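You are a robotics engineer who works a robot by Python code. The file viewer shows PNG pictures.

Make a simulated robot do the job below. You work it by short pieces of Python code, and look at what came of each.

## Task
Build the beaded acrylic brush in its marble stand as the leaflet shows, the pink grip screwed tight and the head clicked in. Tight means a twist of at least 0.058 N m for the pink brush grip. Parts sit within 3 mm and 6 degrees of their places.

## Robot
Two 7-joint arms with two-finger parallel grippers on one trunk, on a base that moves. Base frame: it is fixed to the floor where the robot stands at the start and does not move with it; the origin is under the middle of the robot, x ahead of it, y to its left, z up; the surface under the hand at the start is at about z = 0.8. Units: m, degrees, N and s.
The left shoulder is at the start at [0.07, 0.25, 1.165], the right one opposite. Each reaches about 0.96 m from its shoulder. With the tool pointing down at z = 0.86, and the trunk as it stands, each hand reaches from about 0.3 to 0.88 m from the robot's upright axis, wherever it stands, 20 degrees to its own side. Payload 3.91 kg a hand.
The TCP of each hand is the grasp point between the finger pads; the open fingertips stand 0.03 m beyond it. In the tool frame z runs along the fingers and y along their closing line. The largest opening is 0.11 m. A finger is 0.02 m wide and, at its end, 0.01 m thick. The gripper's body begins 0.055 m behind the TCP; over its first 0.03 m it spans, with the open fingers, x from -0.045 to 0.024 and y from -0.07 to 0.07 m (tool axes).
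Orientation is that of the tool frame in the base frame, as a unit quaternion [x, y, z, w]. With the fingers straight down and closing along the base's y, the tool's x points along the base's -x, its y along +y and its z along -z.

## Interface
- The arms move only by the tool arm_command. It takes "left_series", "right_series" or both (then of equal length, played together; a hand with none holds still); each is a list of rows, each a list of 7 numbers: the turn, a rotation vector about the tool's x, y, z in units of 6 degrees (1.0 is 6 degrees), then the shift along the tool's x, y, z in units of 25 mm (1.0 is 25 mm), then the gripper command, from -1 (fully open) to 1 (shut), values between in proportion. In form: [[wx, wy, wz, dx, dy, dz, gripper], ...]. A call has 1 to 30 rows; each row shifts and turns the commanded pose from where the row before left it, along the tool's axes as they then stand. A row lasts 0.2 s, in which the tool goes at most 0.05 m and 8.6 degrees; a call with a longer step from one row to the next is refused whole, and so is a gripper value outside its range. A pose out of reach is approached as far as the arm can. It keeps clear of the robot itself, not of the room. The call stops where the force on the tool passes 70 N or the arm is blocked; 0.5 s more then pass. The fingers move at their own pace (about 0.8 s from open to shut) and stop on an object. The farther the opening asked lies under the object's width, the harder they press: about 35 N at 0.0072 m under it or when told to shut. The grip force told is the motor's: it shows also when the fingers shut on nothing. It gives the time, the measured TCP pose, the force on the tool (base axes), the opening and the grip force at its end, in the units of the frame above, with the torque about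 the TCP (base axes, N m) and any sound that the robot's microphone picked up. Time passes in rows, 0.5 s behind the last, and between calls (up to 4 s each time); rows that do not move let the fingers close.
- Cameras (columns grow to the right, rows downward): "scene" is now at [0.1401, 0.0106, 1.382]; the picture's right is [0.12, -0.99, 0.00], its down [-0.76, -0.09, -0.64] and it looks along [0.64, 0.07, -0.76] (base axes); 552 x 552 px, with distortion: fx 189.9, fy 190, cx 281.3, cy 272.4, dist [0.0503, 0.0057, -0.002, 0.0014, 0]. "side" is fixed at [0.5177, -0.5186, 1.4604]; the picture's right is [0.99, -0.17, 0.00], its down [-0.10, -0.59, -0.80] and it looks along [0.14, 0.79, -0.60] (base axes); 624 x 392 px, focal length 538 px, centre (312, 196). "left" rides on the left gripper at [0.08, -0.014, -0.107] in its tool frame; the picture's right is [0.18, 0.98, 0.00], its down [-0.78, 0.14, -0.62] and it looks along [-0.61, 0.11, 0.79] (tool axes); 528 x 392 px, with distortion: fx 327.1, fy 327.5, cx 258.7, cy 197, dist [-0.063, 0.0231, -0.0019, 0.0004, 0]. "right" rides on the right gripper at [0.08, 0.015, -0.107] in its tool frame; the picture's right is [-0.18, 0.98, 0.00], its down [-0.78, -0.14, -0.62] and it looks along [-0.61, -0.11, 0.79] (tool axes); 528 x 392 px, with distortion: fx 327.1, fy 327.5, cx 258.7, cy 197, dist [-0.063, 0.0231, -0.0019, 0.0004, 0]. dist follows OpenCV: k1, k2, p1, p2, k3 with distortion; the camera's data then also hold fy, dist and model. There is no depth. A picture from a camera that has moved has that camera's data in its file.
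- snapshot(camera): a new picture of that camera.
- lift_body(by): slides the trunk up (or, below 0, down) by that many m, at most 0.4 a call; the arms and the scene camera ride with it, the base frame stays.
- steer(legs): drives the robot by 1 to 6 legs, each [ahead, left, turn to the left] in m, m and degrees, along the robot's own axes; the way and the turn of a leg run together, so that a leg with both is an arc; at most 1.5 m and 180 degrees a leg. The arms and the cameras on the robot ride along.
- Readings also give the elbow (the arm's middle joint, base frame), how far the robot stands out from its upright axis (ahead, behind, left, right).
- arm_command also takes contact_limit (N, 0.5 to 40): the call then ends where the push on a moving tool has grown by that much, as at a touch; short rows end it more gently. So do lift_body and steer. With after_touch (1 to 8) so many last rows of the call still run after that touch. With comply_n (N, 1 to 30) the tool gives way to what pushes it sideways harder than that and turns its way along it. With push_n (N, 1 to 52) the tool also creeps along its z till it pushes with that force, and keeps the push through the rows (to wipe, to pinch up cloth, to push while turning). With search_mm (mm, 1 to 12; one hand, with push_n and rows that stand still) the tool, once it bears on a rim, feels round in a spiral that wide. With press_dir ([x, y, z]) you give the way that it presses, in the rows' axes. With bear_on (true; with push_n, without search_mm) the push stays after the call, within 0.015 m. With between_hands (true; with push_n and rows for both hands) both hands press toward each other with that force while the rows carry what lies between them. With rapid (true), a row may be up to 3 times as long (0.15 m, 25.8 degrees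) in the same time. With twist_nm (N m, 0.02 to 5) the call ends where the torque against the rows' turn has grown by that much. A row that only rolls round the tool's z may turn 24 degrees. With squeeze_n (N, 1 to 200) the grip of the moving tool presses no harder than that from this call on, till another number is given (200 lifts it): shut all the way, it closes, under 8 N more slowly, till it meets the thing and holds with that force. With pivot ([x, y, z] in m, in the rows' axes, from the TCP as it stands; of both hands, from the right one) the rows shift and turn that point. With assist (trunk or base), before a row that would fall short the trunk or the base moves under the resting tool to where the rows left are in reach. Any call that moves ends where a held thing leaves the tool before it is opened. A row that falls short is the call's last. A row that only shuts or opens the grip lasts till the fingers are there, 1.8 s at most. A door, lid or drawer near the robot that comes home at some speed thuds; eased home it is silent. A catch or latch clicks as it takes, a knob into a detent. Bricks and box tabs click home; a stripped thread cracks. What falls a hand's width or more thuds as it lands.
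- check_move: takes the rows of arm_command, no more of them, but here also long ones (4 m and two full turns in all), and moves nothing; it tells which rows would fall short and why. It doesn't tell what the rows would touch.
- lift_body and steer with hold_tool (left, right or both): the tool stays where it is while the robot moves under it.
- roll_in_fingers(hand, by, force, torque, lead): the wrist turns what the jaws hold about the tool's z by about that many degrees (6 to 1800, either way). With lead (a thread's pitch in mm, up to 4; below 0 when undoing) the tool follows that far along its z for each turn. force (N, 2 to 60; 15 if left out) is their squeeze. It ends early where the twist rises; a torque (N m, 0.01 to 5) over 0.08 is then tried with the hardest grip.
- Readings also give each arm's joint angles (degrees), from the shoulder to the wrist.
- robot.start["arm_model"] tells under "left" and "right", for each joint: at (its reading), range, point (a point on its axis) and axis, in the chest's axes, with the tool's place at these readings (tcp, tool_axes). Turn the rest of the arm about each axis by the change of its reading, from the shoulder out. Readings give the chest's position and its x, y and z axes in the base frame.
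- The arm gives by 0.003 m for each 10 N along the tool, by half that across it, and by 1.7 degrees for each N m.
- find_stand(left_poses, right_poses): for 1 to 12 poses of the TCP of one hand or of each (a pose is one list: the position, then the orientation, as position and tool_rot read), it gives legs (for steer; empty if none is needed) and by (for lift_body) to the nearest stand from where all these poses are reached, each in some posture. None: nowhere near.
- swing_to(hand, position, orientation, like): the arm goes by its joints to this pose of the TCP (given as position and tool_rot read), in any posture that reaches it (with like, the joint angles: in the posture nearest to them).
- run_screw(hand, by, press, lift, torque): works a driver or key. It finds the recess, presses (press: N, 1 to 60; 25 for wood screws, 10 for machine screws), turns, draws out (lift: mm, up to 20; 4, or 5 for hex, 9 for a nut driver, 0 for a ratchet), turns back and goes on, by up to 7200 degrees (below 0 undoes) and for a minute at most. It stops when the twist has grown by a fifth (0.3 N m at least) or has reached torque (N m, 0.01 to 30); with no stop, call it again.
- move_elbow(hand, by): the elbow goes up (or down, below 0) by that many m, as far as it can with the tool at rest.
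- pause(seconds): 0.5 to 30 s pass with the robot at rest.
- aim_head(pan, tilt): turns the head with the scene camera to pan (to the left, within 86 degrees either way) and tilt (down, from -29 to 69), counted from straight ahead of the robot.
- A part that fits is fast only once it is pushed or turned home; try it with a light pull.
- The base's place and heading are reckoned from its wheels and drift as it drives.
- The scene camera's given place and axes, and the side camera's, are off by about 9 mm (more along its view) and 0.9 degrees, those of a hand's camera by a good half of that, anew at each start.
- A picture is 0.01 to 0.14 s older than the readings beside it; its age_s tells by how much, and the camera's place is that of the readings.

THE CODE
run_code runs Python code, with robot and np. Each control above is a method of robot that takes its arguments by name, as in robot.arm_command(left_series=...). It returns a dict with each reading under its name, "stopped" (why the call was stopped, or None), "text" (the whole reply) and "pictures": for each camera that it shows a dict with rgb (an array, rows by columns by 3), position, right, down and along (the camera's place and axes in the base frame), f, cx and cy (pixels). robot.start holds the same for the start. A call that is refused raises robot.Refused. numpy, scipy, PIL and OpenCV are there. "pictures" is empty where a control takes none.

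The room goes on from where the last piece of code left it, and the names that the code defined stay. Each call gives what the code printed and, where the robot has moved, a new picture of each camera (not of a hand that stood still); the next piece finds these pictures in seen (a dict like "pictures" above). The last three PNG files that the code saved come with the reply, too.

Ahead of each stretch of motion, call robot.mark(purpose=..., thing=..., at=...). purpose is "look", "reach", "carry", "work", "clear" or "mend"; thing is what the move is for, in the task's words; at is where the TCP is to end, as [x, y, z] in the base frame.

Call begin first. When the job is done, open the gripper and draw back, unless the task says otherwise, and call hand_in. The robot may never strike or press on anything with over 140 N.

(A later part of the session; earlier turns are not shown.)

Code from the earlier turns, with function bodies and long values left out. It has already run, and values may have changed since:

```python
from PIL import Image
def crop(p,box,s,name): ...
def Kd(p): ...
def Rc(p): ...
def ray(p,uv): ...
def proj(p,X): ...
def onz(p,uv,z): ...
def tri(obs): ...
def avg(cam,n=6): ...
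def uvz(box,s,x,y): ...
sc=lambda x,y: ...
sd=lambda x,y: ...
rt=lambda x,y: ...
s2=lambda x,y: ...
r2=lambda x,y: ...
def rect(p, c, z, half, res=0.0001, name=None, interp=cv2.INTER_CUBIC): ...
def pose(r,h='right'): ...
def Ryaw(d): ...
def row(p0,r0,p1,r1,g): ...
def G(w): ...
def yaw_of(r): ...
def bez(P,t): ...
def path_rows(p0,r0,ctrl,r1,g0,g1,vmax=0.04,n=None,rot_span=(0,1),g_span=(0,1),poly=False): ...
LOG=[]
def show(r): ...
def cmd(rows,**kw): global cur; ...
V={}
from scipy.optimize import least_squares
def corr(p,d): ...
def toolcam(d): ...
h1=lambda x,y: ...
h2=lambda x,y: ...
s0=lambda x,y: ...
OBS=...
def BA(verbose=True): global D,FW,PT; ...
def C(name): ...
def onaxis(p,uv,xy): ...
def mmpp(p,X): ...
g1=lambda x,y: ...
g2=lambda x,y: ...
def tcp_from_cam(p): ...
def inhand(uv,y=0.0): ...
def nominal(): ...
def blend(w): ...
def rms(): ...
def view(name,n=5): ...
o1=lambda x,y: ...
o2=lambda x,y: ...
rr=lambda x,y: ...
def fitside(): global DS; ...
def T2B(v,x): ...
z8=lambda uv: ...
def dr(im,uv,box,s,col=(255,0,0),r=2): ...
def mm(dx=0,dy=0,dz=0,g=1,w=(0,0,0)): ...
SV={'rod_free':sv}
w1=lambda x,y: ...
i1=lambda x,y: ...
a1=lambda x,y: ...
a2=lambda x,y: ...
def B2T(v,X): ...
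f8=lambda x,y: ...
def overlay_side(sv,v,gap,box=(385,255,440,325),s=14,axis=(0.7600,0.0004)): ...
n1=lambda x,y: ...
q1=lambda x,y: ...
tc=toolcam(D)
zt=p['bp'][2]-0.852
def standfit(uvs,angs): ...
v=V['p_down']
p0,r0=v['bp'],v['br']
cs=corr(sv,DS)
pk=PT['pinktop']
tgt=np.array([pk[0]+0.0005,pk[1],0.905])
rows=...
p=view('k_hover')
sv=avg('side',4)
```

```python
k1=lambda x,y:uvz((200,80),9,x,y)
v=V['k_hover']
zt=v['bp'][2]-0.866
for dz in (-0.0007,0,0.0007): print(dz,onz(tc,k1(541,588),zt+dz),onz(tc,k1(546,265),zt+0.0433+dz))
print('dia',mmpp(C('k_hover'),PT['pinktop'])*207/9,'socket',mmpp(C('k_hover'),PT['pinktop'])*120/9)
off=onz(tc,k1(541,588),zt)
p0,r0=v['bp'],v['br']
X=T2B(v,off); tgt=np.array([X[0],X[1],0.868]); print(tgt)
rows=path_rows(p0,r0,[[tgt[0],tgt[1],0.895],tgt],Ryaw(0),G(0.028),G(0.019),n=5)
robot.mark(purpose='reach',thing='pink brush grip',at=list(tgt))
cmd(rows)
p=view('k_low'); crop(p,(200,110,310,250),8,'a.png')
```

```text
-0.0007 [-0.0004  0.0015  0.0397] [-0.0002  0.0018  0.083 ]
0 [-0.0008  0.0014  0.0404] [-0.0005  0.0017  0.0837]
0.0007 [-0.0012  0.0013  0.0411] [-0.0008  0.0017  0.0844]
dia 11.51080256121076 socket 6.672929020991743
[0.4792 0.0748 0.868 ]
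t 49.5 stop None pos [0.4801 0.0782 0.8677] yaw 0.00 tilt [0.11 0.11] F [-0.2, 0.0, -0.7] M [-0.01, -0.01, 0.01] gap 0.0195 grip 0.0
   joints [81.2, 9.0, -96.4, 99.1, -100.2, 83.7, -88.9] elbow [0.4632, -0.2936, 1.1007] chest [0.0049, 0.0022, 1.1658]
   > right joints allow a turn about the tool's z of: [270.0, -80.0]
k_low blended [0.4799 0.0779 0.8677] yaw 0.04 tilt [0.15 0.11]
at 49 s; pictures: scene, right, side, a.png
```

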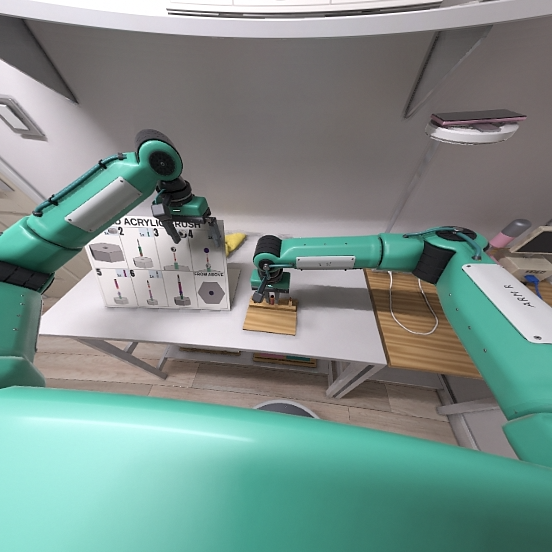

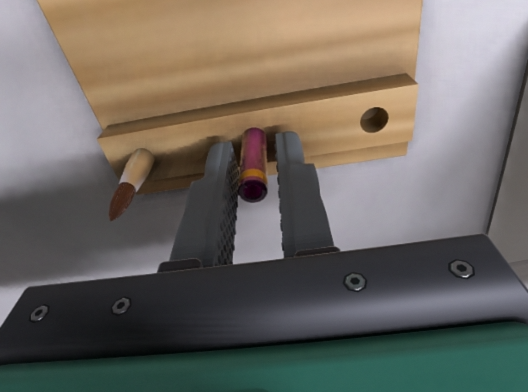

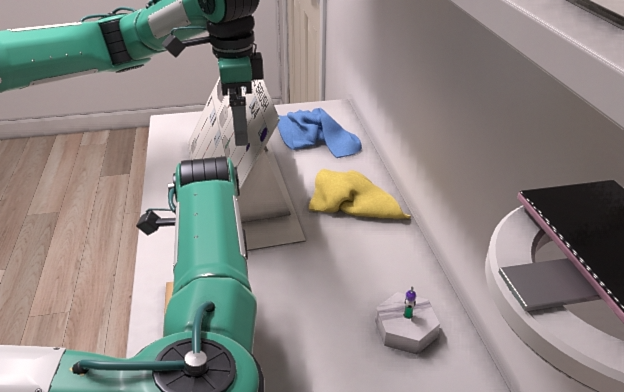

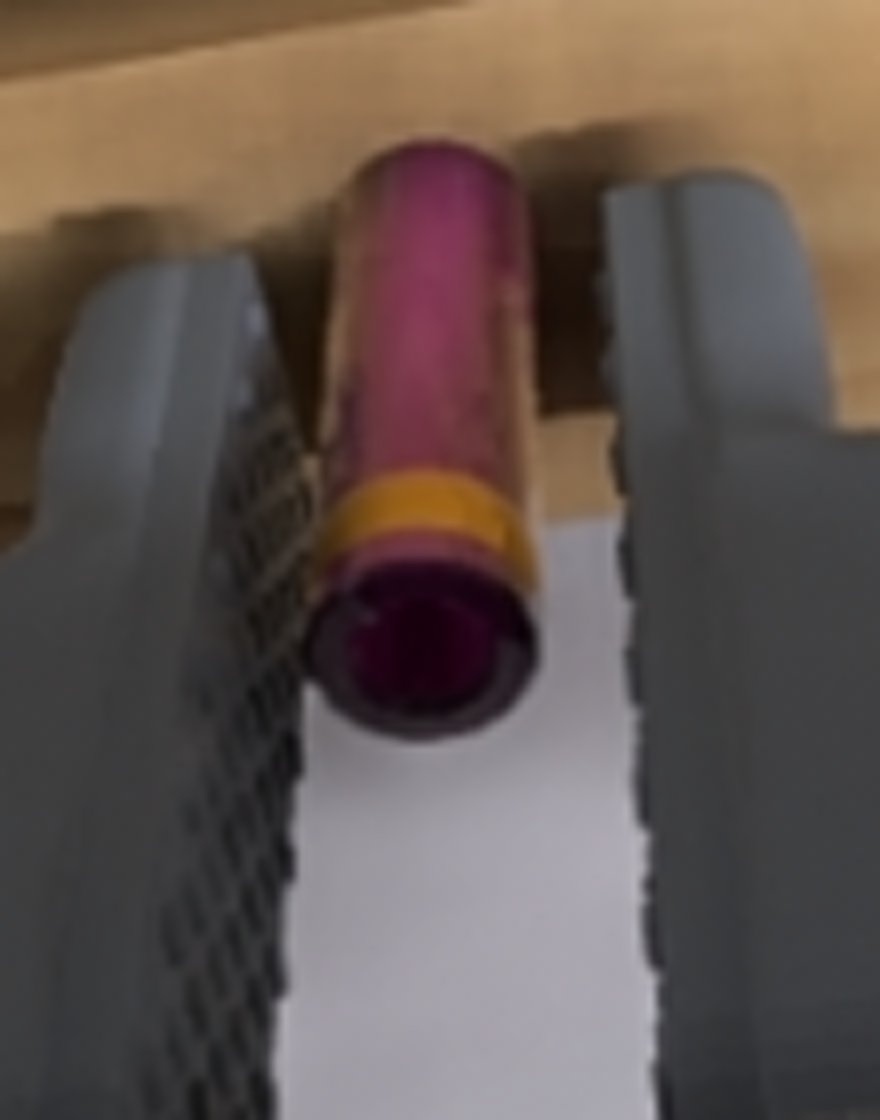

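```python
k2=lambda x,y:uvz((200,110),8,x,y)
OBS['pinktop']+=[('k_hover',k1(541,588)),('k_low',k2(424,651))]
v=V['k_low']; zt=v['bp'][2]-0.866
for dz in (-0.0007,0,0.0007): print(dz,onz(tc,k2(424,651),zt+dz),onz(tc,k2(435,228),zt+0.0433+dz))
print('dia',mmpp(C('k_low'),PT['pinktop'])*234/8)
print(tri([(C(n),u) for n,u in OBS['pinktop']]))
print('tool axis in picture',[(np.array(proj(tc,[0,0,z]))-[200,110]+.5)*8 for z in (zt,0.045)])
```

```text
-0.0007 [ 0.0007 -0.0012  0.001 ] [ 0.0014 -0.0012  0.0443]
0 [ 0.0002 -0.0014  0.0017] [ 0.0011 -0.0013  0.045 ]
0.0007 [-0.0003 -0.0015  0.0024] [ 0.0007 -0.0013  0.0457]
dia 11.891447792424316
(array([0.4789, 0.0757, 0.8663]), [0.0005, 0.0002, 0.0005, 0.0009, 0.001])
tool axis in picture [array([451.3301, 651.1112]), array([457.9349, 240.3756])]
at 49 s; pictures: none, as the robot has not moved
```

```python
cmd([mm(0.4,-1.1,0,G(0.019)),mm(g=1)],squeeze_n=22)
p=view('k_grip'); crop(p,(200,110,310,250),8,'a.png')
```

```text
t 50.6 stop None pos [0.4788 0.0758 0.8679] yaw 0.23 tilt [-0.    0.57] F [-0.8, 0.3, -0.2] M [0.01, 0.04, -0.03] gap 0.0116 grip 21.6
   joints [81.1, 9.3, -96.2, 99.5, -100.2, 83.4, -89.0] elbow [0.4617, -0.2944, 1.1021] chest [0.005, 0.0021, 1.1658]
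   > right joints allow a turn about the tool's z of: [270.0, -80.0]
k_grip blended [0.4794 0.0758 0.8678] yaw 0.20 tilt [-0.04  0.53]
at 51 s; pictures: scene, right, side, a.png
```

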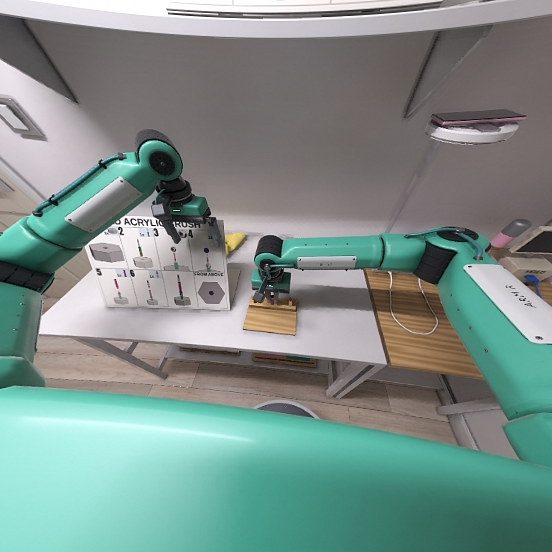

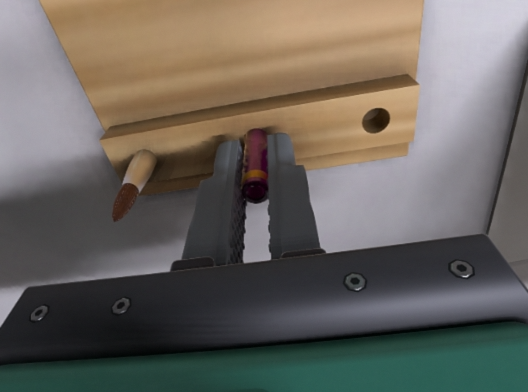

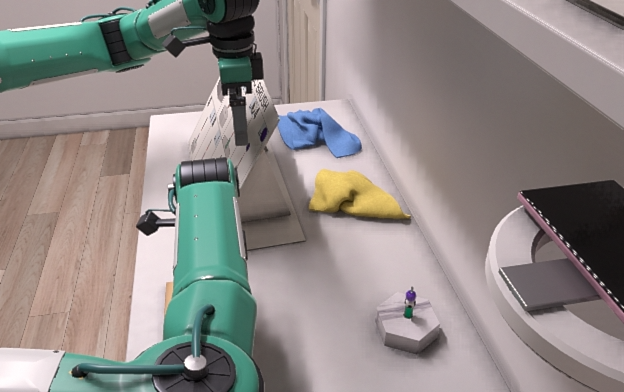

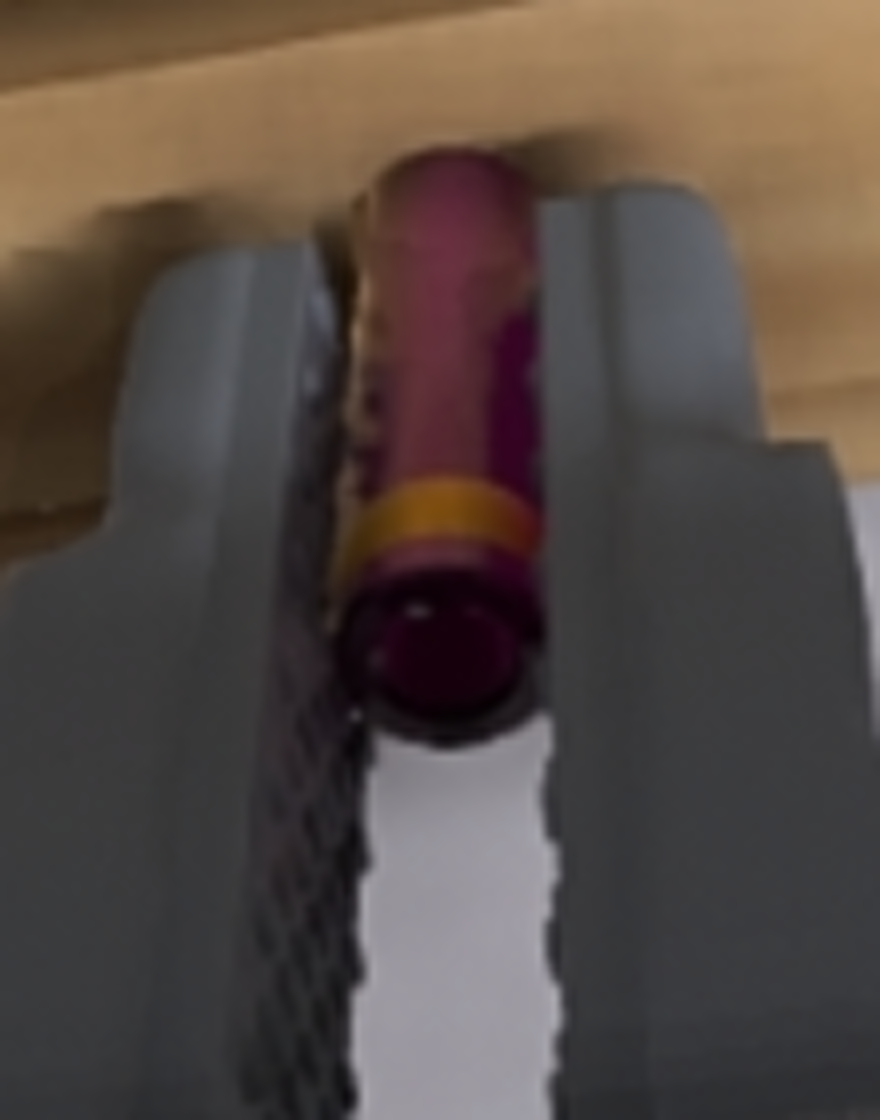

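```python
v=V['k_grip']; p0,r0=v['bp'],v['br']
tgt=np.array([0.7598,0.0,0.970])
rows=path_rows(p0,r0,[([p0[0],p0[1],0.97],0.07),([tgt[0],tgt[1],0.99],0.03),(tgt,0)],Ryaw(0),1,1,poly=True,n=16)
print(robot.check_move(right_series=rows)['text'])
robot.mark(purpose='carry',thing='pink brush grip',at=list(tgt))
cmd(rows)
p=view('k_over'); crop(p,(215,50,300,210),7,'a.png'); crop(p,(160,0,350,170),6,'c.png')
sv=avg('side',4); SV['k_over']=sv
Image.fromarray(overlay_side(sv,p,0.0116,box=(385,235,440,325),s=12)).save('b.png')
```

```text
every row is in reach
t 54.2 stop None pos [0.7605 0.0004 0.9711] yaw -0.23 tilt [ 0.11 -0.46] F [0.1, 0.2, -0.4] M [0.01, 0.0, 0.01] gap 0.0116 grip 21.8
   joints [89.6, 1.2, -89.3, 44.2, -91.3, 90.1, -136.7] elbow [0.4692, -0.2371, 1.1634] chest [0.0053, 0.0022, 1.1647]
   > right joints allow a turn about the tool's z of: [310.0, -30.0]
k_over blended [0.7606 0.0006 0.9711] yaw -0.27 tilt [ 0.1  -0.48]
at 54 s; pictures: scene, right, side, a.png, c.png, b.png
```

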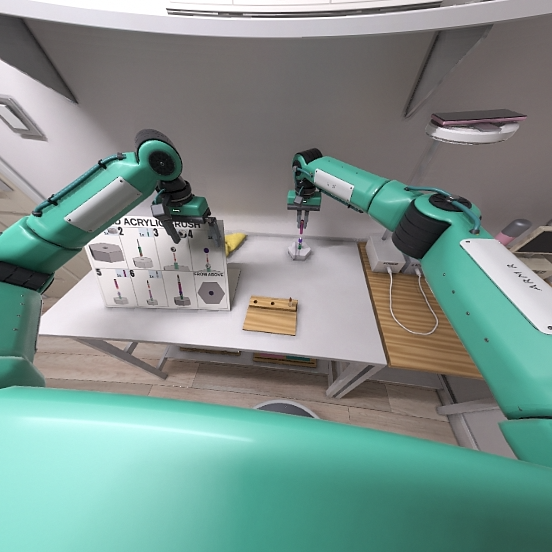

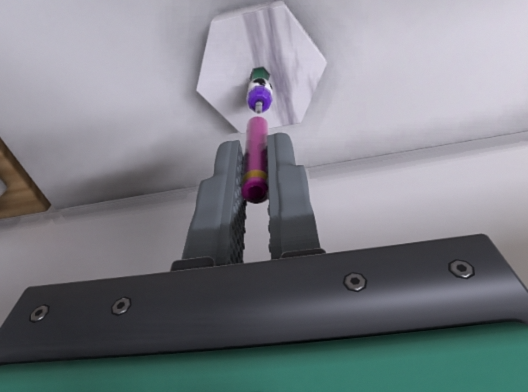

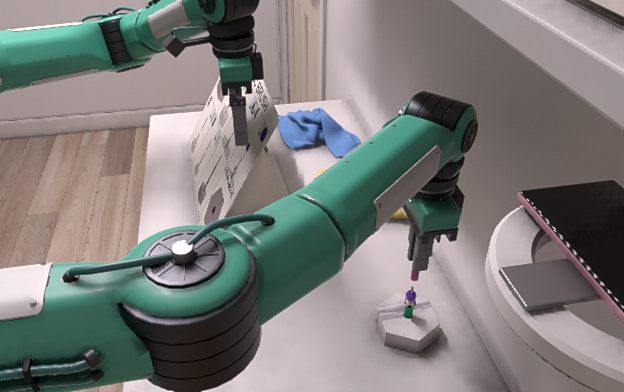

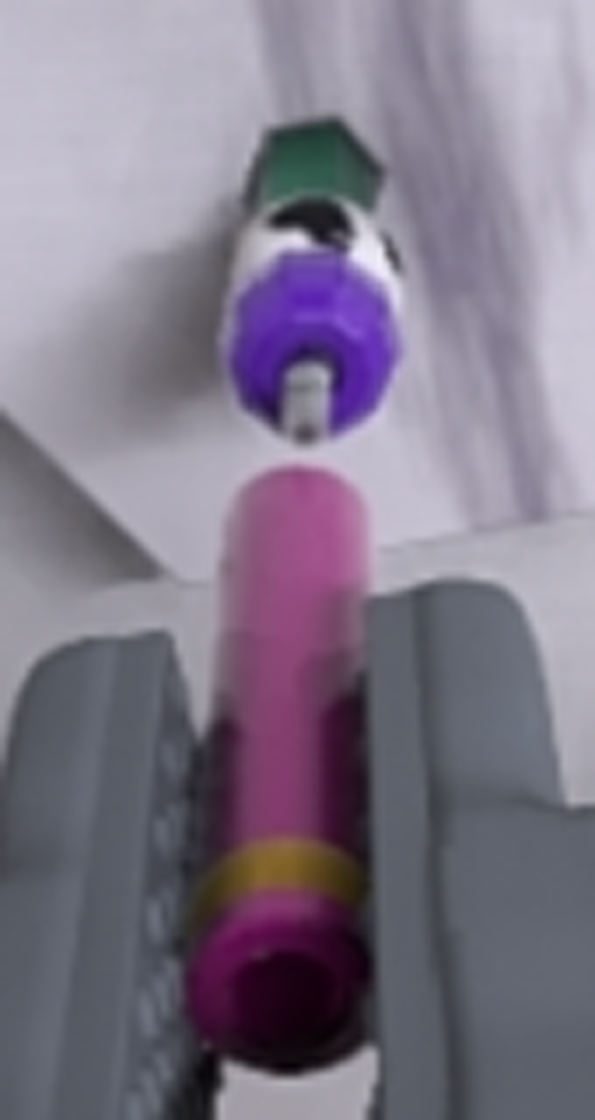

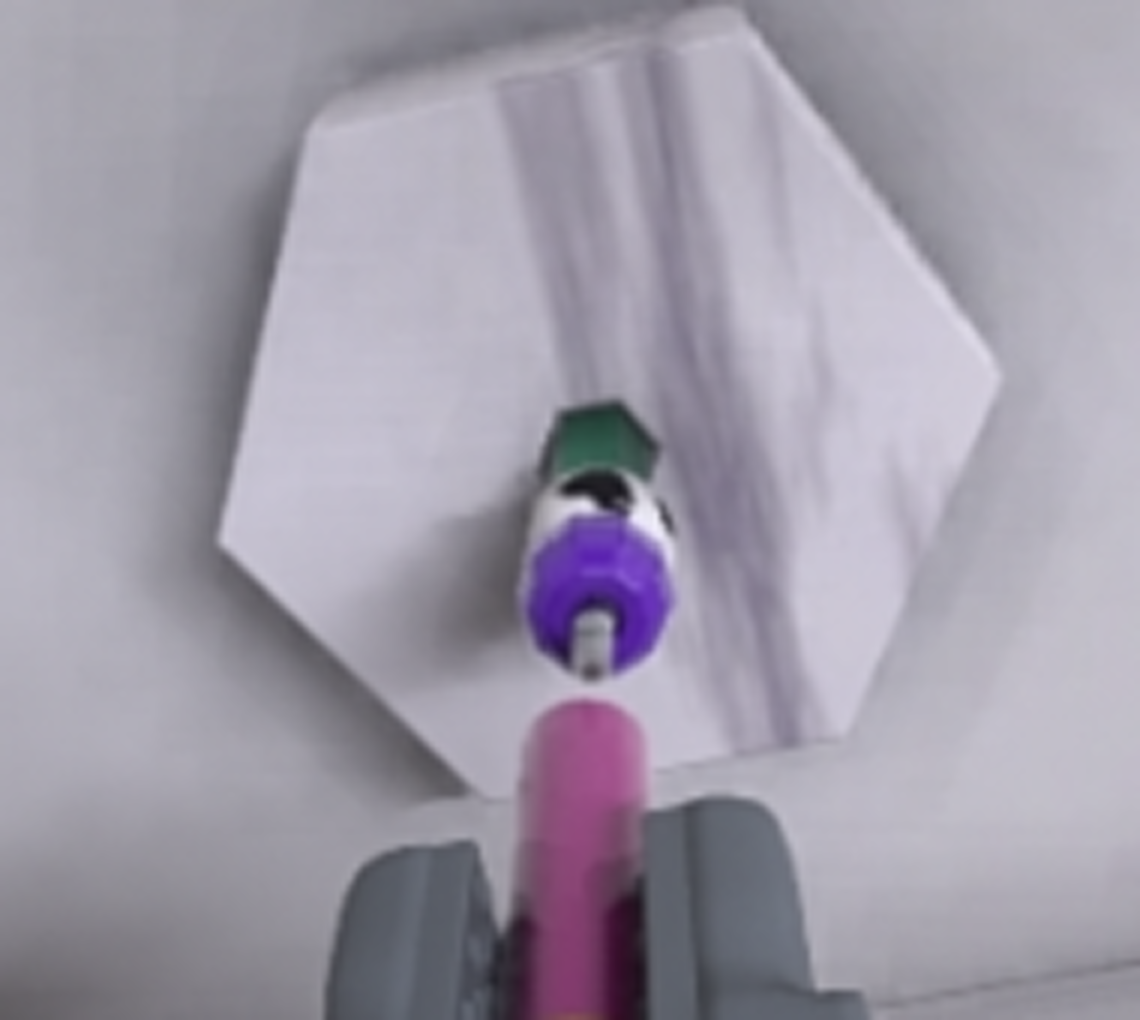

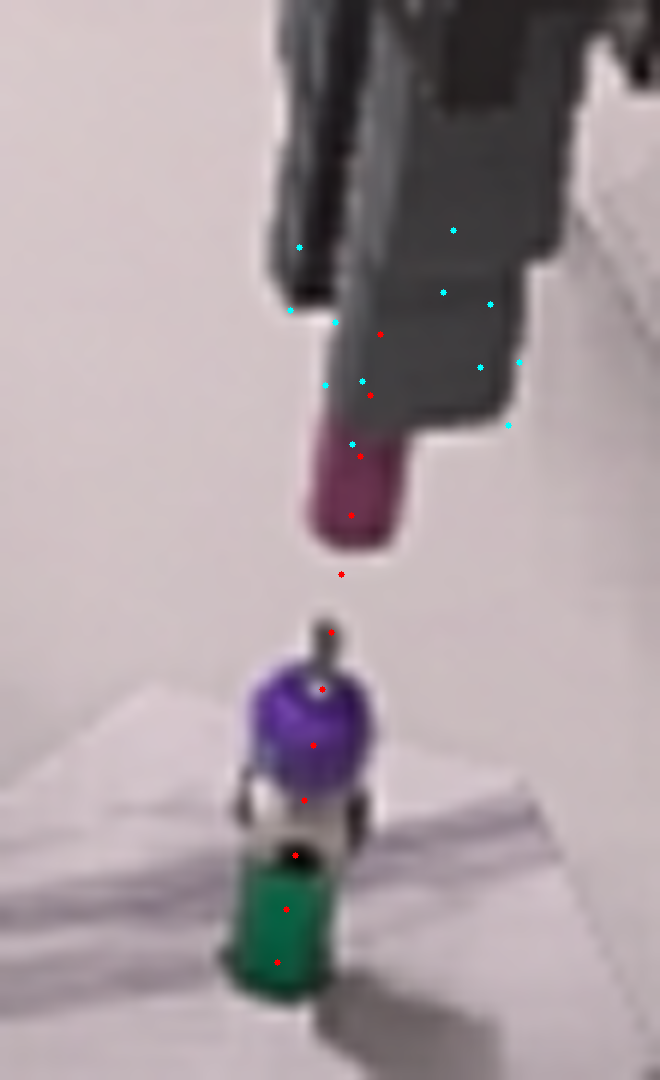

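```python
k3=lambda x,y:uvz((215,50),7,x,y)
v=V['k_over']; zt=v['bp'][2]-0.852
sf=standfit(np.array([a2(309,130),a2(753,27),a2(1002,379),a2(843,737),a2(217,542),a2(482,800)]),[210,150,90,30,270,330]); print(sf,v['bp'])
for dz in (-0.0007,0,0.0007): print(dz,'tip',onz(tc,k3(306,426),zt-0.0385+dz),'thread',onz(tc,k3(307,387),zt-0.0305+dz))
print('top',onz(tc,k3(284,988),0.0018))
for z in (0.060,0.061,0.062,0.063): print(z,'bottom near edge',onz(tc,k3(298,466),z))
cs=corr(sv,DS); s12=lambda x,y:uvz((385,235),12,x,y)
A=onz(cs,s12(325,632),0.8915); B=onz(cs,s12(354,516),0.9095); o,vv=ray(cs,s12(340,570)); n=np.array([vv[1],-vv[0]]); n/=np.linalg.norm(n)
print(A,B,n,np.dot((B-A)[:2],n))
def colcen(im,row,x0,x1,score):
    s=score(im[row,x0:x1].astype(float)); s=np.clip(s-0.25*s.max(),0,None); return x0+np.sum(s*np.arange(len(s)))/s.sum()
for r_ in range(272,280): 
    u=colcen(sv['rgb'],r_,405,425,lambda a:np.maximum(a[:2,1].mean()-a[:,1],0)); o,vv=ray(cs,(u,r_)); t=(0.0-o[1])/vv[1]; print('pink',r_,round(u,2),o+t*vv)
for r_ in range(287,290): 
    u=colcen(sv['rgb'],r_,405,420,lambda a:np.maximum(a[:2,1].mean()-a[:,1],0)); o,vv=ray(cs,(u,r_)); t=(0.0-o[1])/vv[1]; print('tip',r_,round(u,2),o+t*vv)
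```

```text
(array([0.0019, 0.0019, 0.1372, 0.0176]), np.float64(0.979569274068524)) [0.7606 0.0006 0.9711]
-0.0007 tip [0.0004 0.0007 0.0799] thread [0.0005 0.0008 0.0879]
0 tip [0.0001 0.0007 0.0806] thread [0.0002 0.0008 0.0886]
0.0007 tip [-0.0002  0.0006  0.0813] thread [-0.      0.0007  0.0893]
top [ 0.0001 -0.0003  0.0018]
0.06 bottom near edge [0.0059 0.0012 0.06  ]
0.061 bottom near edge [0.0054 0.0011 0.061 ]
0.062 bottom near edge [0.005 0.001 0.062]
0.063 bottom near edge [0.0045 0.0009 0.063 ]
[0.7594 0.001  0.8915] [0.7615 0.0026 0.9095] [ 0.9072 -0.4207] 0.0011877705744066224
pink 272 414.84 [0.7601 0.     0.9234]
pink 273 414.73 [0.7602 0.     0.9214]
pink 274 414.61 [0.7603 0.     0.9194]
pink 275 414.53 [0.7604 0.     0.9173]
pink 276 414.36 [0.7604 0.     0.9153]
pink 277 414.15 [0.7603 0.     0.9133]
pink 278 414.08 [0.7605 0.     0.9113]
pink 279 414.14 [0.7608 0.     0.9092]
tip 287 411.65 [0.759 0.    0.893]
tip 288 411.76 [0.7594 0.     0.8908]
tip 289 411.59 [0.7594 0.     0.8887]
at 54 s; pictures: none, as the robot has not moved
```

```python
p0,r0=v['bp'],v['br']
bot=np.array([0,0,0.0612])
b0=p0+r0.apply(bot); b1=b0+r0.apply([0.0008,0.0007,0.0155]); r1=Ryaw(0)
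rows=path_rows(p0,r0,[b1-r1.apply(bot)],r1,1,1,n=3)
cmd(rows)
p=view('k_near'); crop(p,(215,50,300,210),7,'a.png'); crop(p,(160,0,350,170),6,'c.png')
sv=avg('side',4); SV['k_near']=sv
Image.fromarray(overlay_side(sv,p,0.0116,box=(385,235,440,325),s=12)).save('b.png')
for r_ in range(279,287): 
    u=colcen(sv['rgb'],r_,402,424,lambda a:np.maximum(a[:2,1].mean()-a[:,1],0)); o,vv=ray(cs,(u,r_)); t=(0.0-o[1])/vv[1]; print('pink',r_,round(u,2),o+t*vv)
```

```text
t 55.2 stop None pos [ 0.7593 -0.0015  0.9551] yaw 0.23 tilt [-0.    0.23] F [-0.2, -1.0, 0.2] M [0.0, 0.01, 0.02] gap 0.0116 grip 20.8
   joints [88.4, 1.5, -89.5, 44.6, -91.5, 88.8, -137.2] elbow [0.4711, -0.2377, 1.1562] chest [0.0053, 0.0022, 1.1647]
   > right joints allow a turn about the tool's z of: [310.0, -30.0]
k_near blended [ 0.7592 -0.0015  0.955 ] yaw 0.19 tilt [0.01 0.19]
pink 279 412.64 [0.7585 0.     0.9096]
pink 280 412.6 [0.7587 0.     0.9075]
pink 281 412.48 [0.7587 0.     0.9054]
pink 282 412.28 [0.7587 0.     0.9034]
pink 283 412.07 [0.7586 0.     0.9013]
pink 284 411.82 [0.7585 0.     0.8993]
pink 285 411.75 [0.7586 0.     0.8972]
pink 286 412.04 [0.7593 0.     0.895 ]
at 55 s; pictures: scene, right, side, a.png, c.png, b.png
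```

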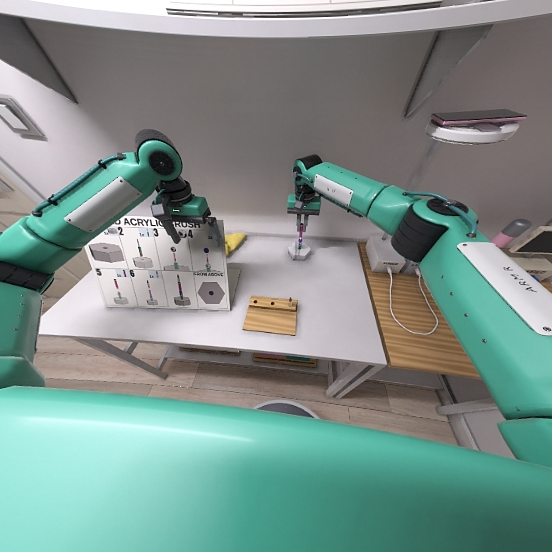

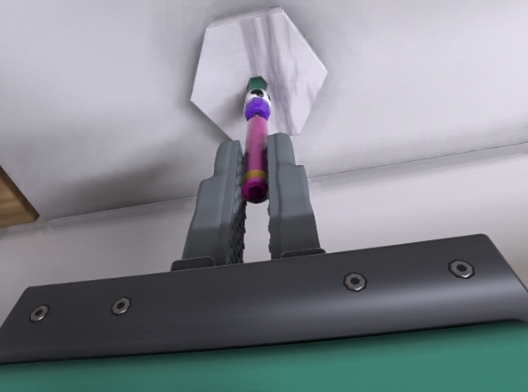

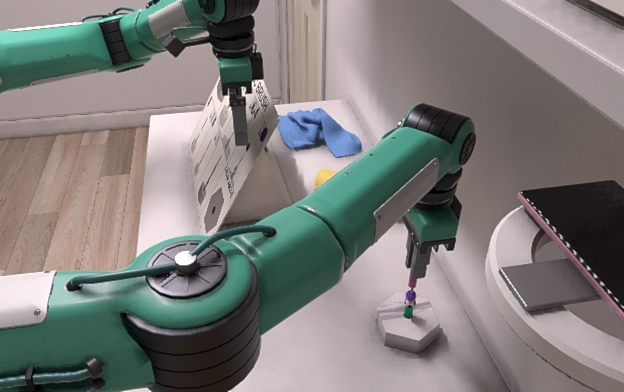

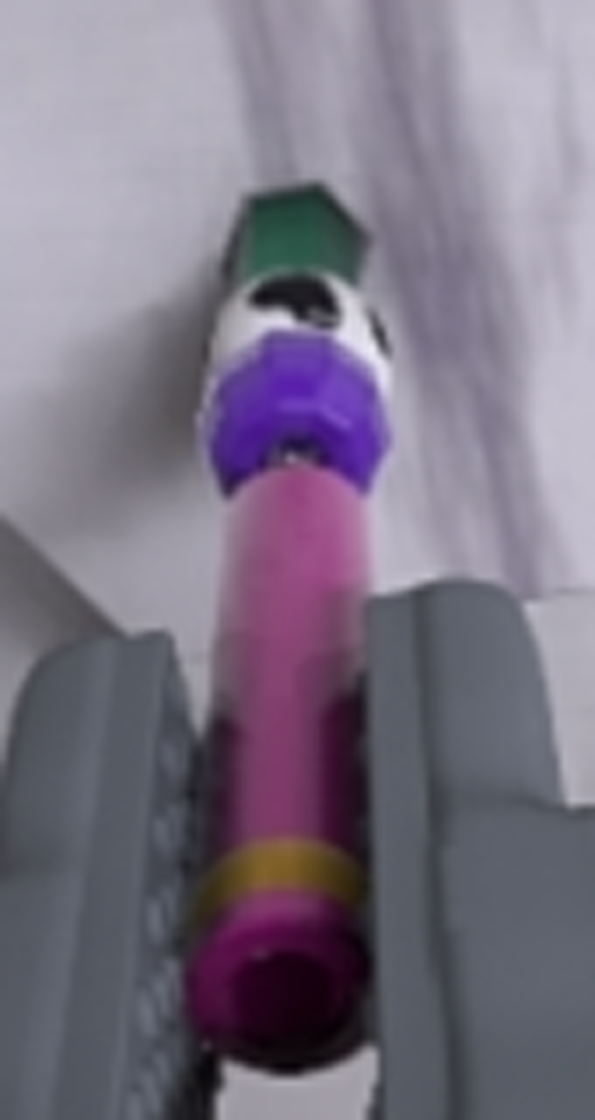

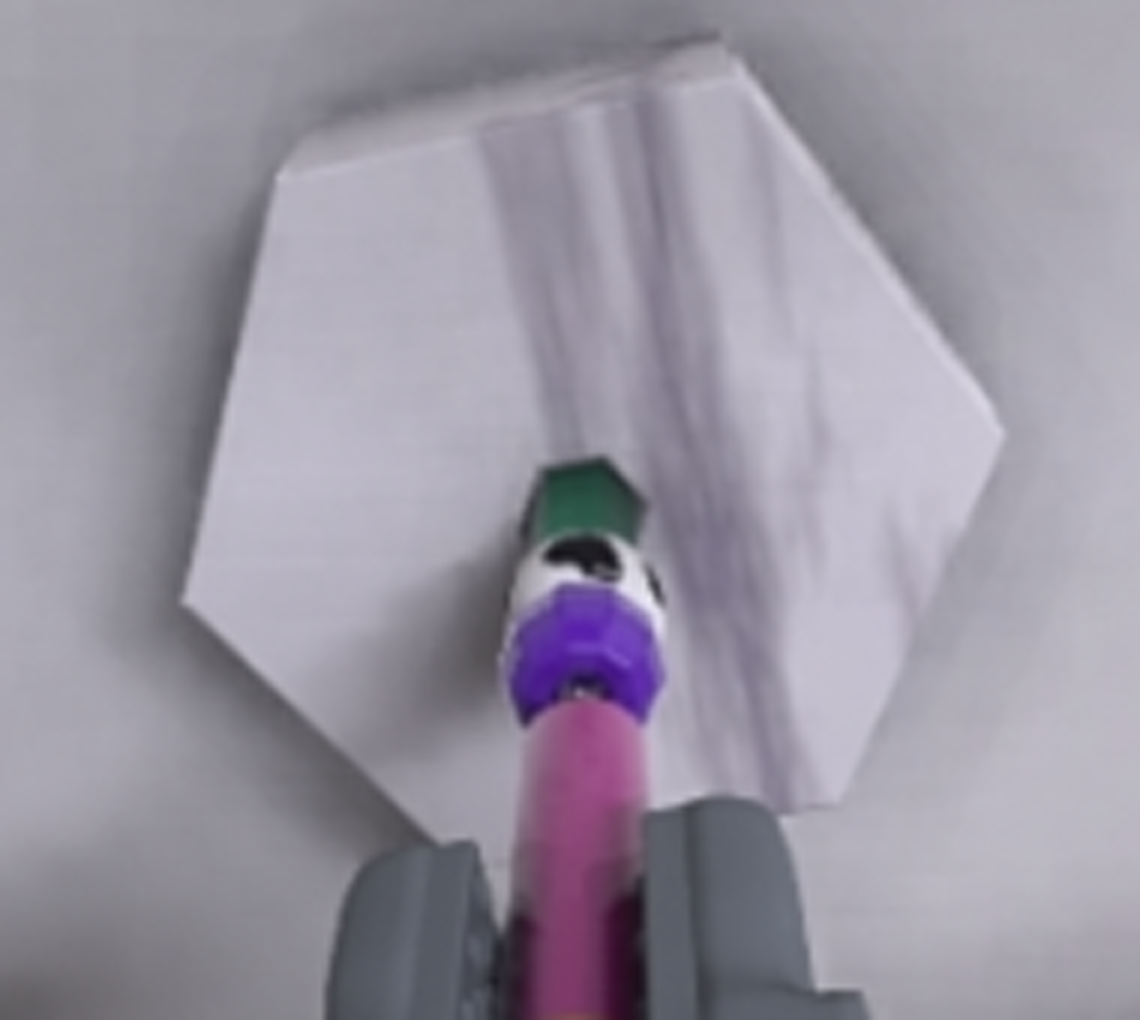

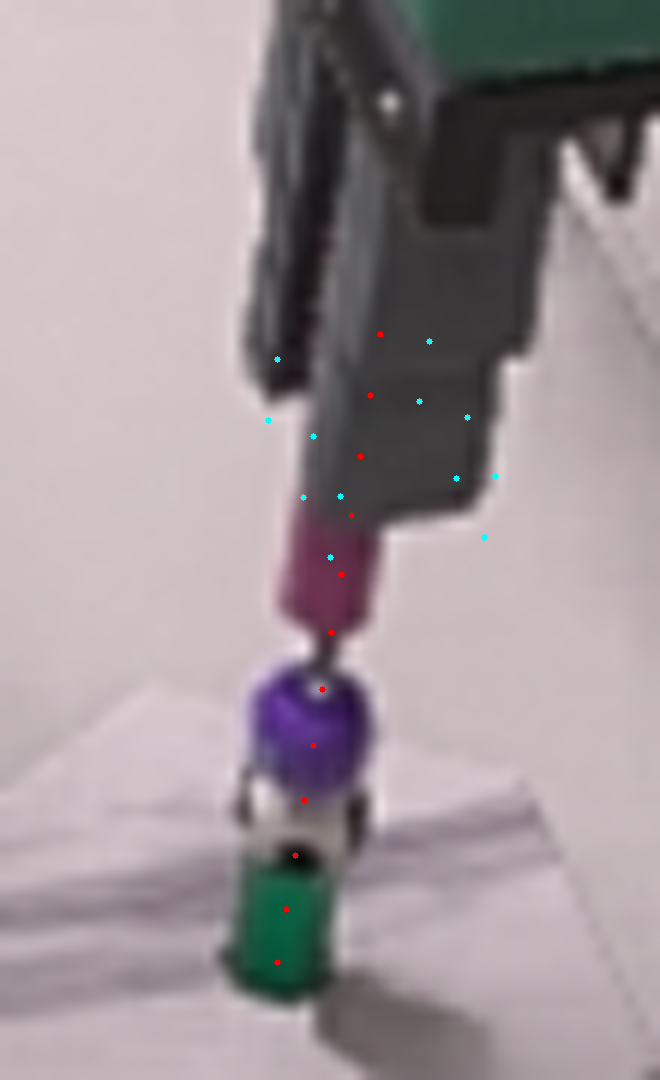

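```python
sf2=standfit(np.array([a2(278,177),a2(742,73),a2(1006,433),a2(840,804),a2(181,600)]),[210,150,90,30,270]); print(sf2,sf)
zt2=zt-0.016
print('purple front edge now',onz(tc,k3(297,331),zt2-0.018),'before',onz(tc,k3(312,250),zt-0.018))
print('thread',onz(tc,k3(295,472),zt2-0.0305))
```

```text
(array([ 0.0004, -0.0003,  0.1221,  0.0177]), np.float64(0.7450727519898805)) (array([0.0019, 0.0019, 0.1372, 0.0176]), np.float64(0.979569274068524))
purple front edge now [0.0068 0.0011 0.0851] before [0.0079 0.0026 0.1011]
thread [-0.0003 -0.0003  0.0726]
at 55 s; pictures: none, as the robot has not moved
```

```python
robot.mark(purpose='carry',thing='pink brush grip',at=[0.7596,-0.0005,0.949])
cmd([mm(-0.3,-0.1,1)]+[mm(0,0,1.2)]*11,contact_limit=3)
p=view('k_touch'); crop(p,(215,50,300,210),7,'a.png')
sv=avg('side',4); SV['k_touch']=sv
Image.fromarray(overlay_side(sv,p,0.0116,box=(385,235,440,325),s=12)).save('b.png')
```

```text
t 58.0 stop stopped in row 12 (right hand): the force on the tool changed by as much as was asked; the commanded pose now lies on the row's line, as far along as the tool got pos [ 0.7604 -0.0009  0.9432] yaw 0.23 tilt [-0.    0.23] F [-1.6, 1.2, 0.1] M [0.04, 0.02, -0.01] gap 0.0116 grip 22.1
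   joints [87.6, 1.4, -89.8, 44.3, -91.8, 88.0, -137.4] elbow [0.4686, -0.2411, 1.1484] chest [0.0052, 0.0022, 1.1647]
   > right joints allow a turn about the tool's z of: [310.0, -30.0]
   > stopped in row 12 (right hand): the force on the tool changed by as much as was asked; the commanded pose now lies on the row's line, as far along as the tool got
k_touch blended [ 0.7598 -0.0004  0.9437] yaw 0.21 tilt [0.01 0.21]
at 58 s; pictures: scene, right, side, a.png, b.png
```

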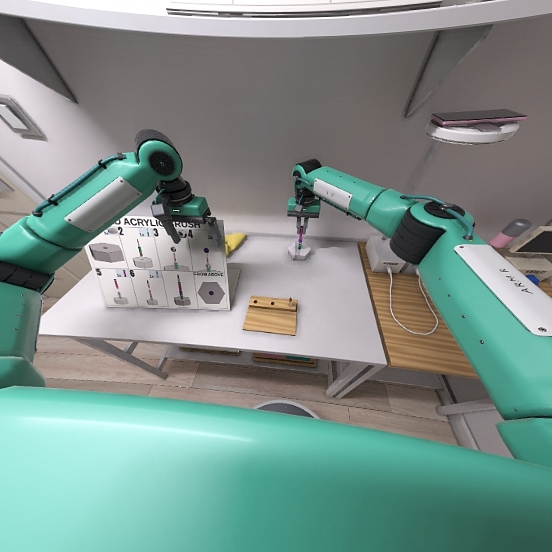

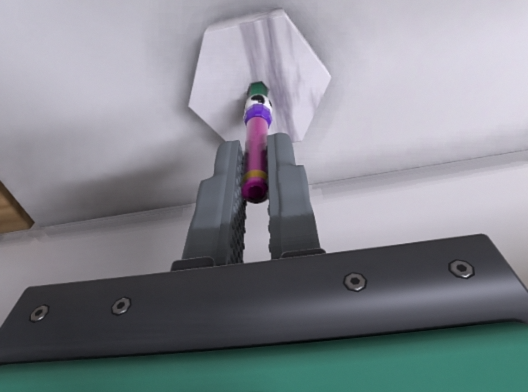

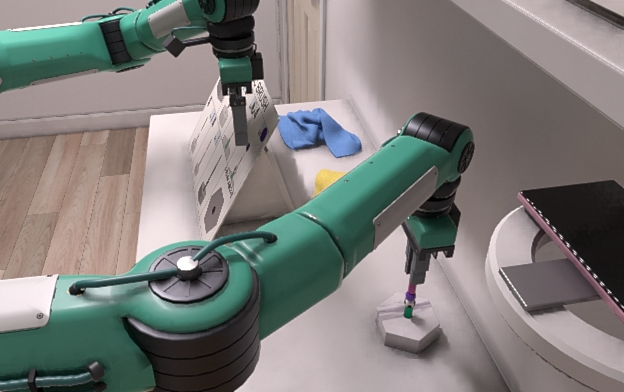

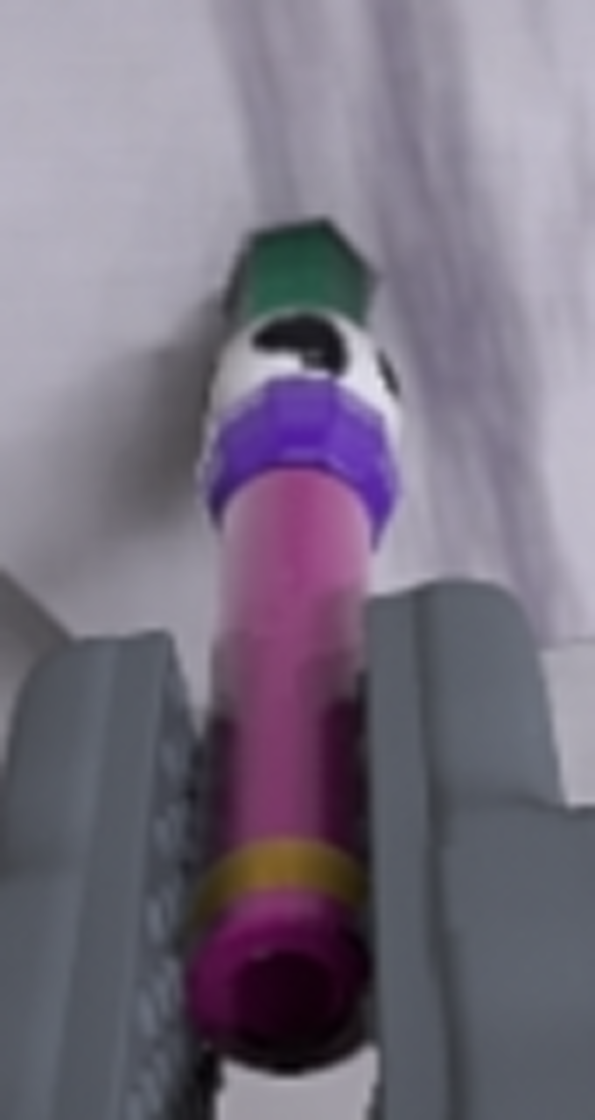

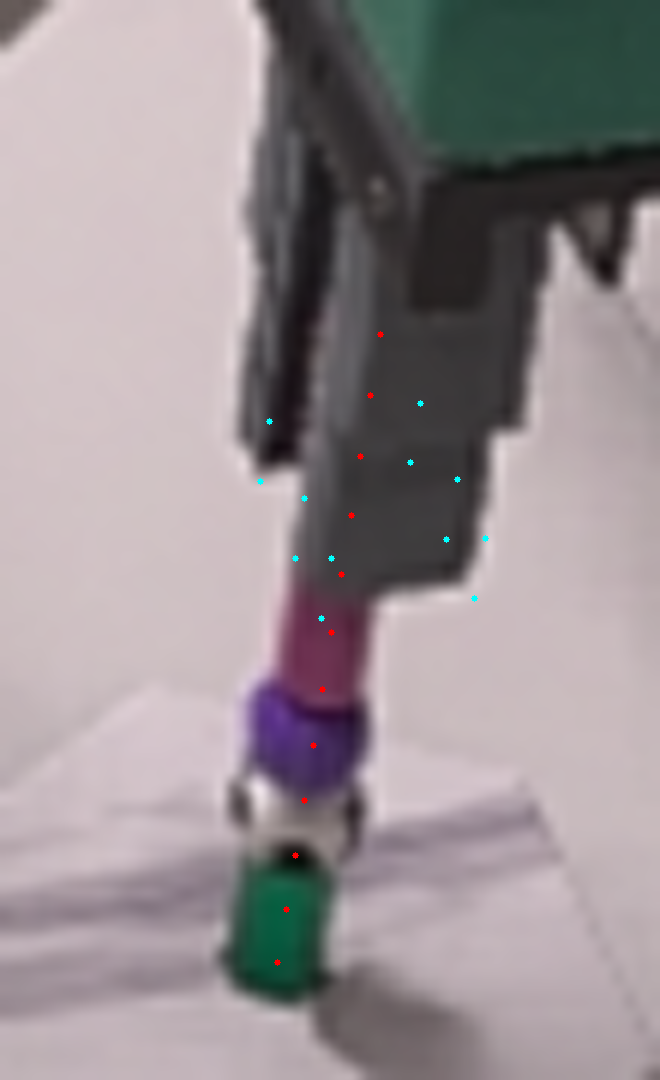

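```python
robot.mark(purpose='work',thing='pink brush grip',at=[0.7596,-0.0003,0.943])
rows=[mm(0.3,0.2,0)]+[mm(w=(0,0,a)) for a in (8,14,17,17,17,12,5)]+[mm(),mm(),mm()]
cmd(rows,push_n=3,twist_nm=0.07)
p=view('k_s1'); crop(p,(215,50,300,210),7,'a.png')
sv=avg('side',4); SV['k_s1']=sv; crop(sv,(370,230,460,360),8,'b.png')
```

```text
t 60.4 stop None pos [ 0.7599 -0.0007  0.9429] yaw -90.00 tilt [0.08 0.08] F [0.1, -0.2, 2.2] M [-0.02, -0.04, 0.01] gap 0.0116 grip 20.4
   joints [87.4, 1.5, -89.4, 44.5, -92.2, 88.1, -47.0] elbow [0.4709, -0.2386, 1.1485] chest [0.005, 0.0022, 1.1647]
   > right joints allow a turn about the tool's z of: [220.0, -120.0]
k_s1 blended [ 0.7599 -0.0005  0.9437] yaw -90.03 tilt [0.06 0.12]
at 60 s; pictures: scene, right, side, a.png, b.png
```

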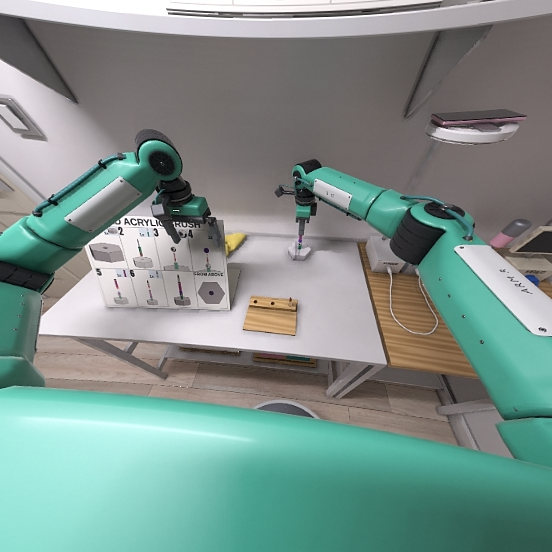

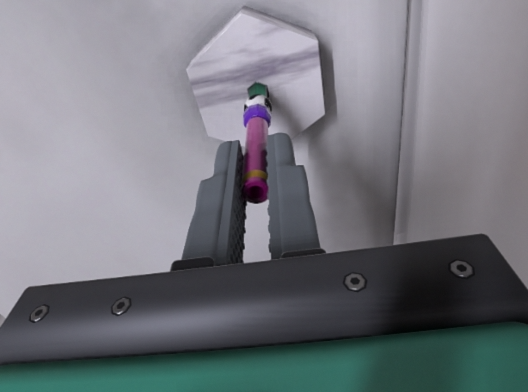

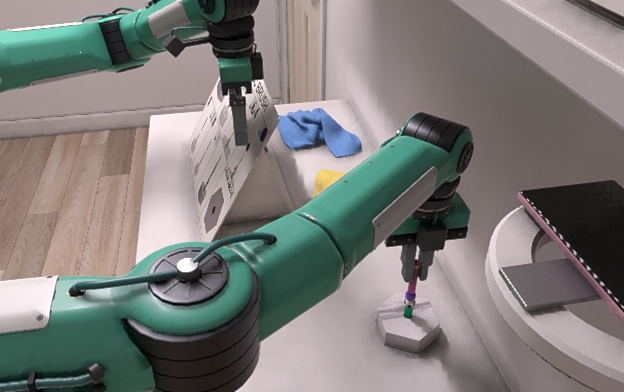

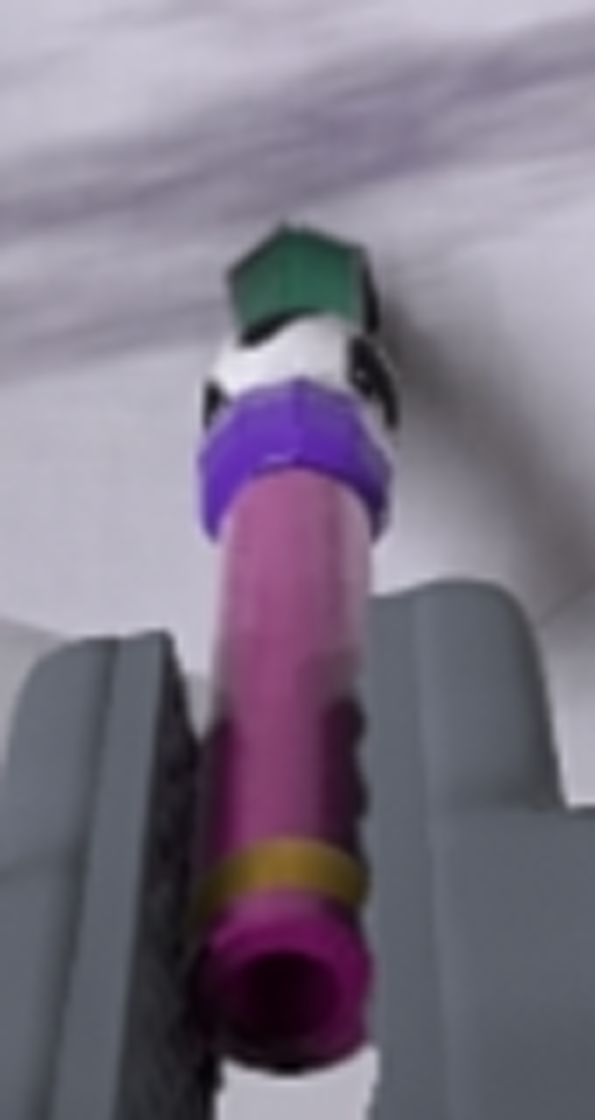

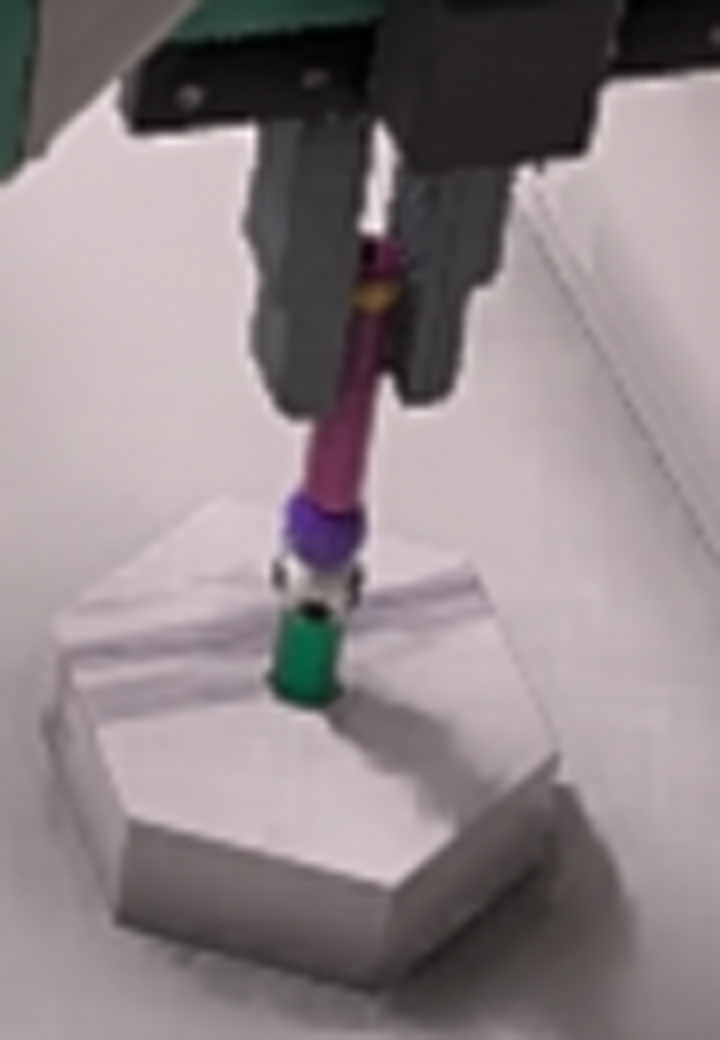

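```python
pc=C('k_s1')
print('table edge',[onz(pc,u,0.801) for u in [(405,40),(396,200)]])
cmd([mm(0,0,-0.7,G(0.02))]+[mm(w=(0,0,-a),g=G(0.02)) for a in (15,24,24,24,18)])
cur=robot.roll_in_fingers(hand='right',by=120,force=12,torque=0.07,lead=0.8); LOG.append(cur); show(cur)
p=view('k_s2'); crop(p,(215,50,300,210),7,'a.png')
```

```text
table edge [array([0.8677, 0.0074, 0.801 ]), array([ 0.8718, -0.1412,  0.801 ])]
t 62.3 stop None pos [ 0.7594 -0.0006  0.9424] yaw 15.40 tilt [-0.14  0.21] F [-0.5, -0.4, 0.7] M [0.0, -0.01, 0.0] gap 0.0201 grip 0.0
   joints [87.6, 1.2, -90.2, 44.0, -91.3, 87.8, -152.6] elbow [0.4699, -0.2377, 1.1476] chest [0.0053, 0.0023, 1.1647]
   > right joints allow a turn about the tool's z of: [320.0, -10.0]
t 69.2 stop None pos [0.7576 0.0008 0.9419] yaw -104.86 tilt [ 0.14 -0.18] F [-0.5, 0.7, 0.3] M [0.02, 0.02, 0.02] gap 0.0194 grip 0.1
   joints [87.5, 1.6, -90.0, 45.0, -92.0, 87.8, -31.7] elbow [0.4709, -0.2414, 1.1477] chest [0.0053, 0.0022, 1.1647]
   > fingers rolled: 120.0
   > strokes: 2
k_s2 blended [0.7579 0.0006 0.9421] yaw -104.88 tilt [ 0.19 -0.12]
at 69 s; pictures: scene, right, side, a.png
```

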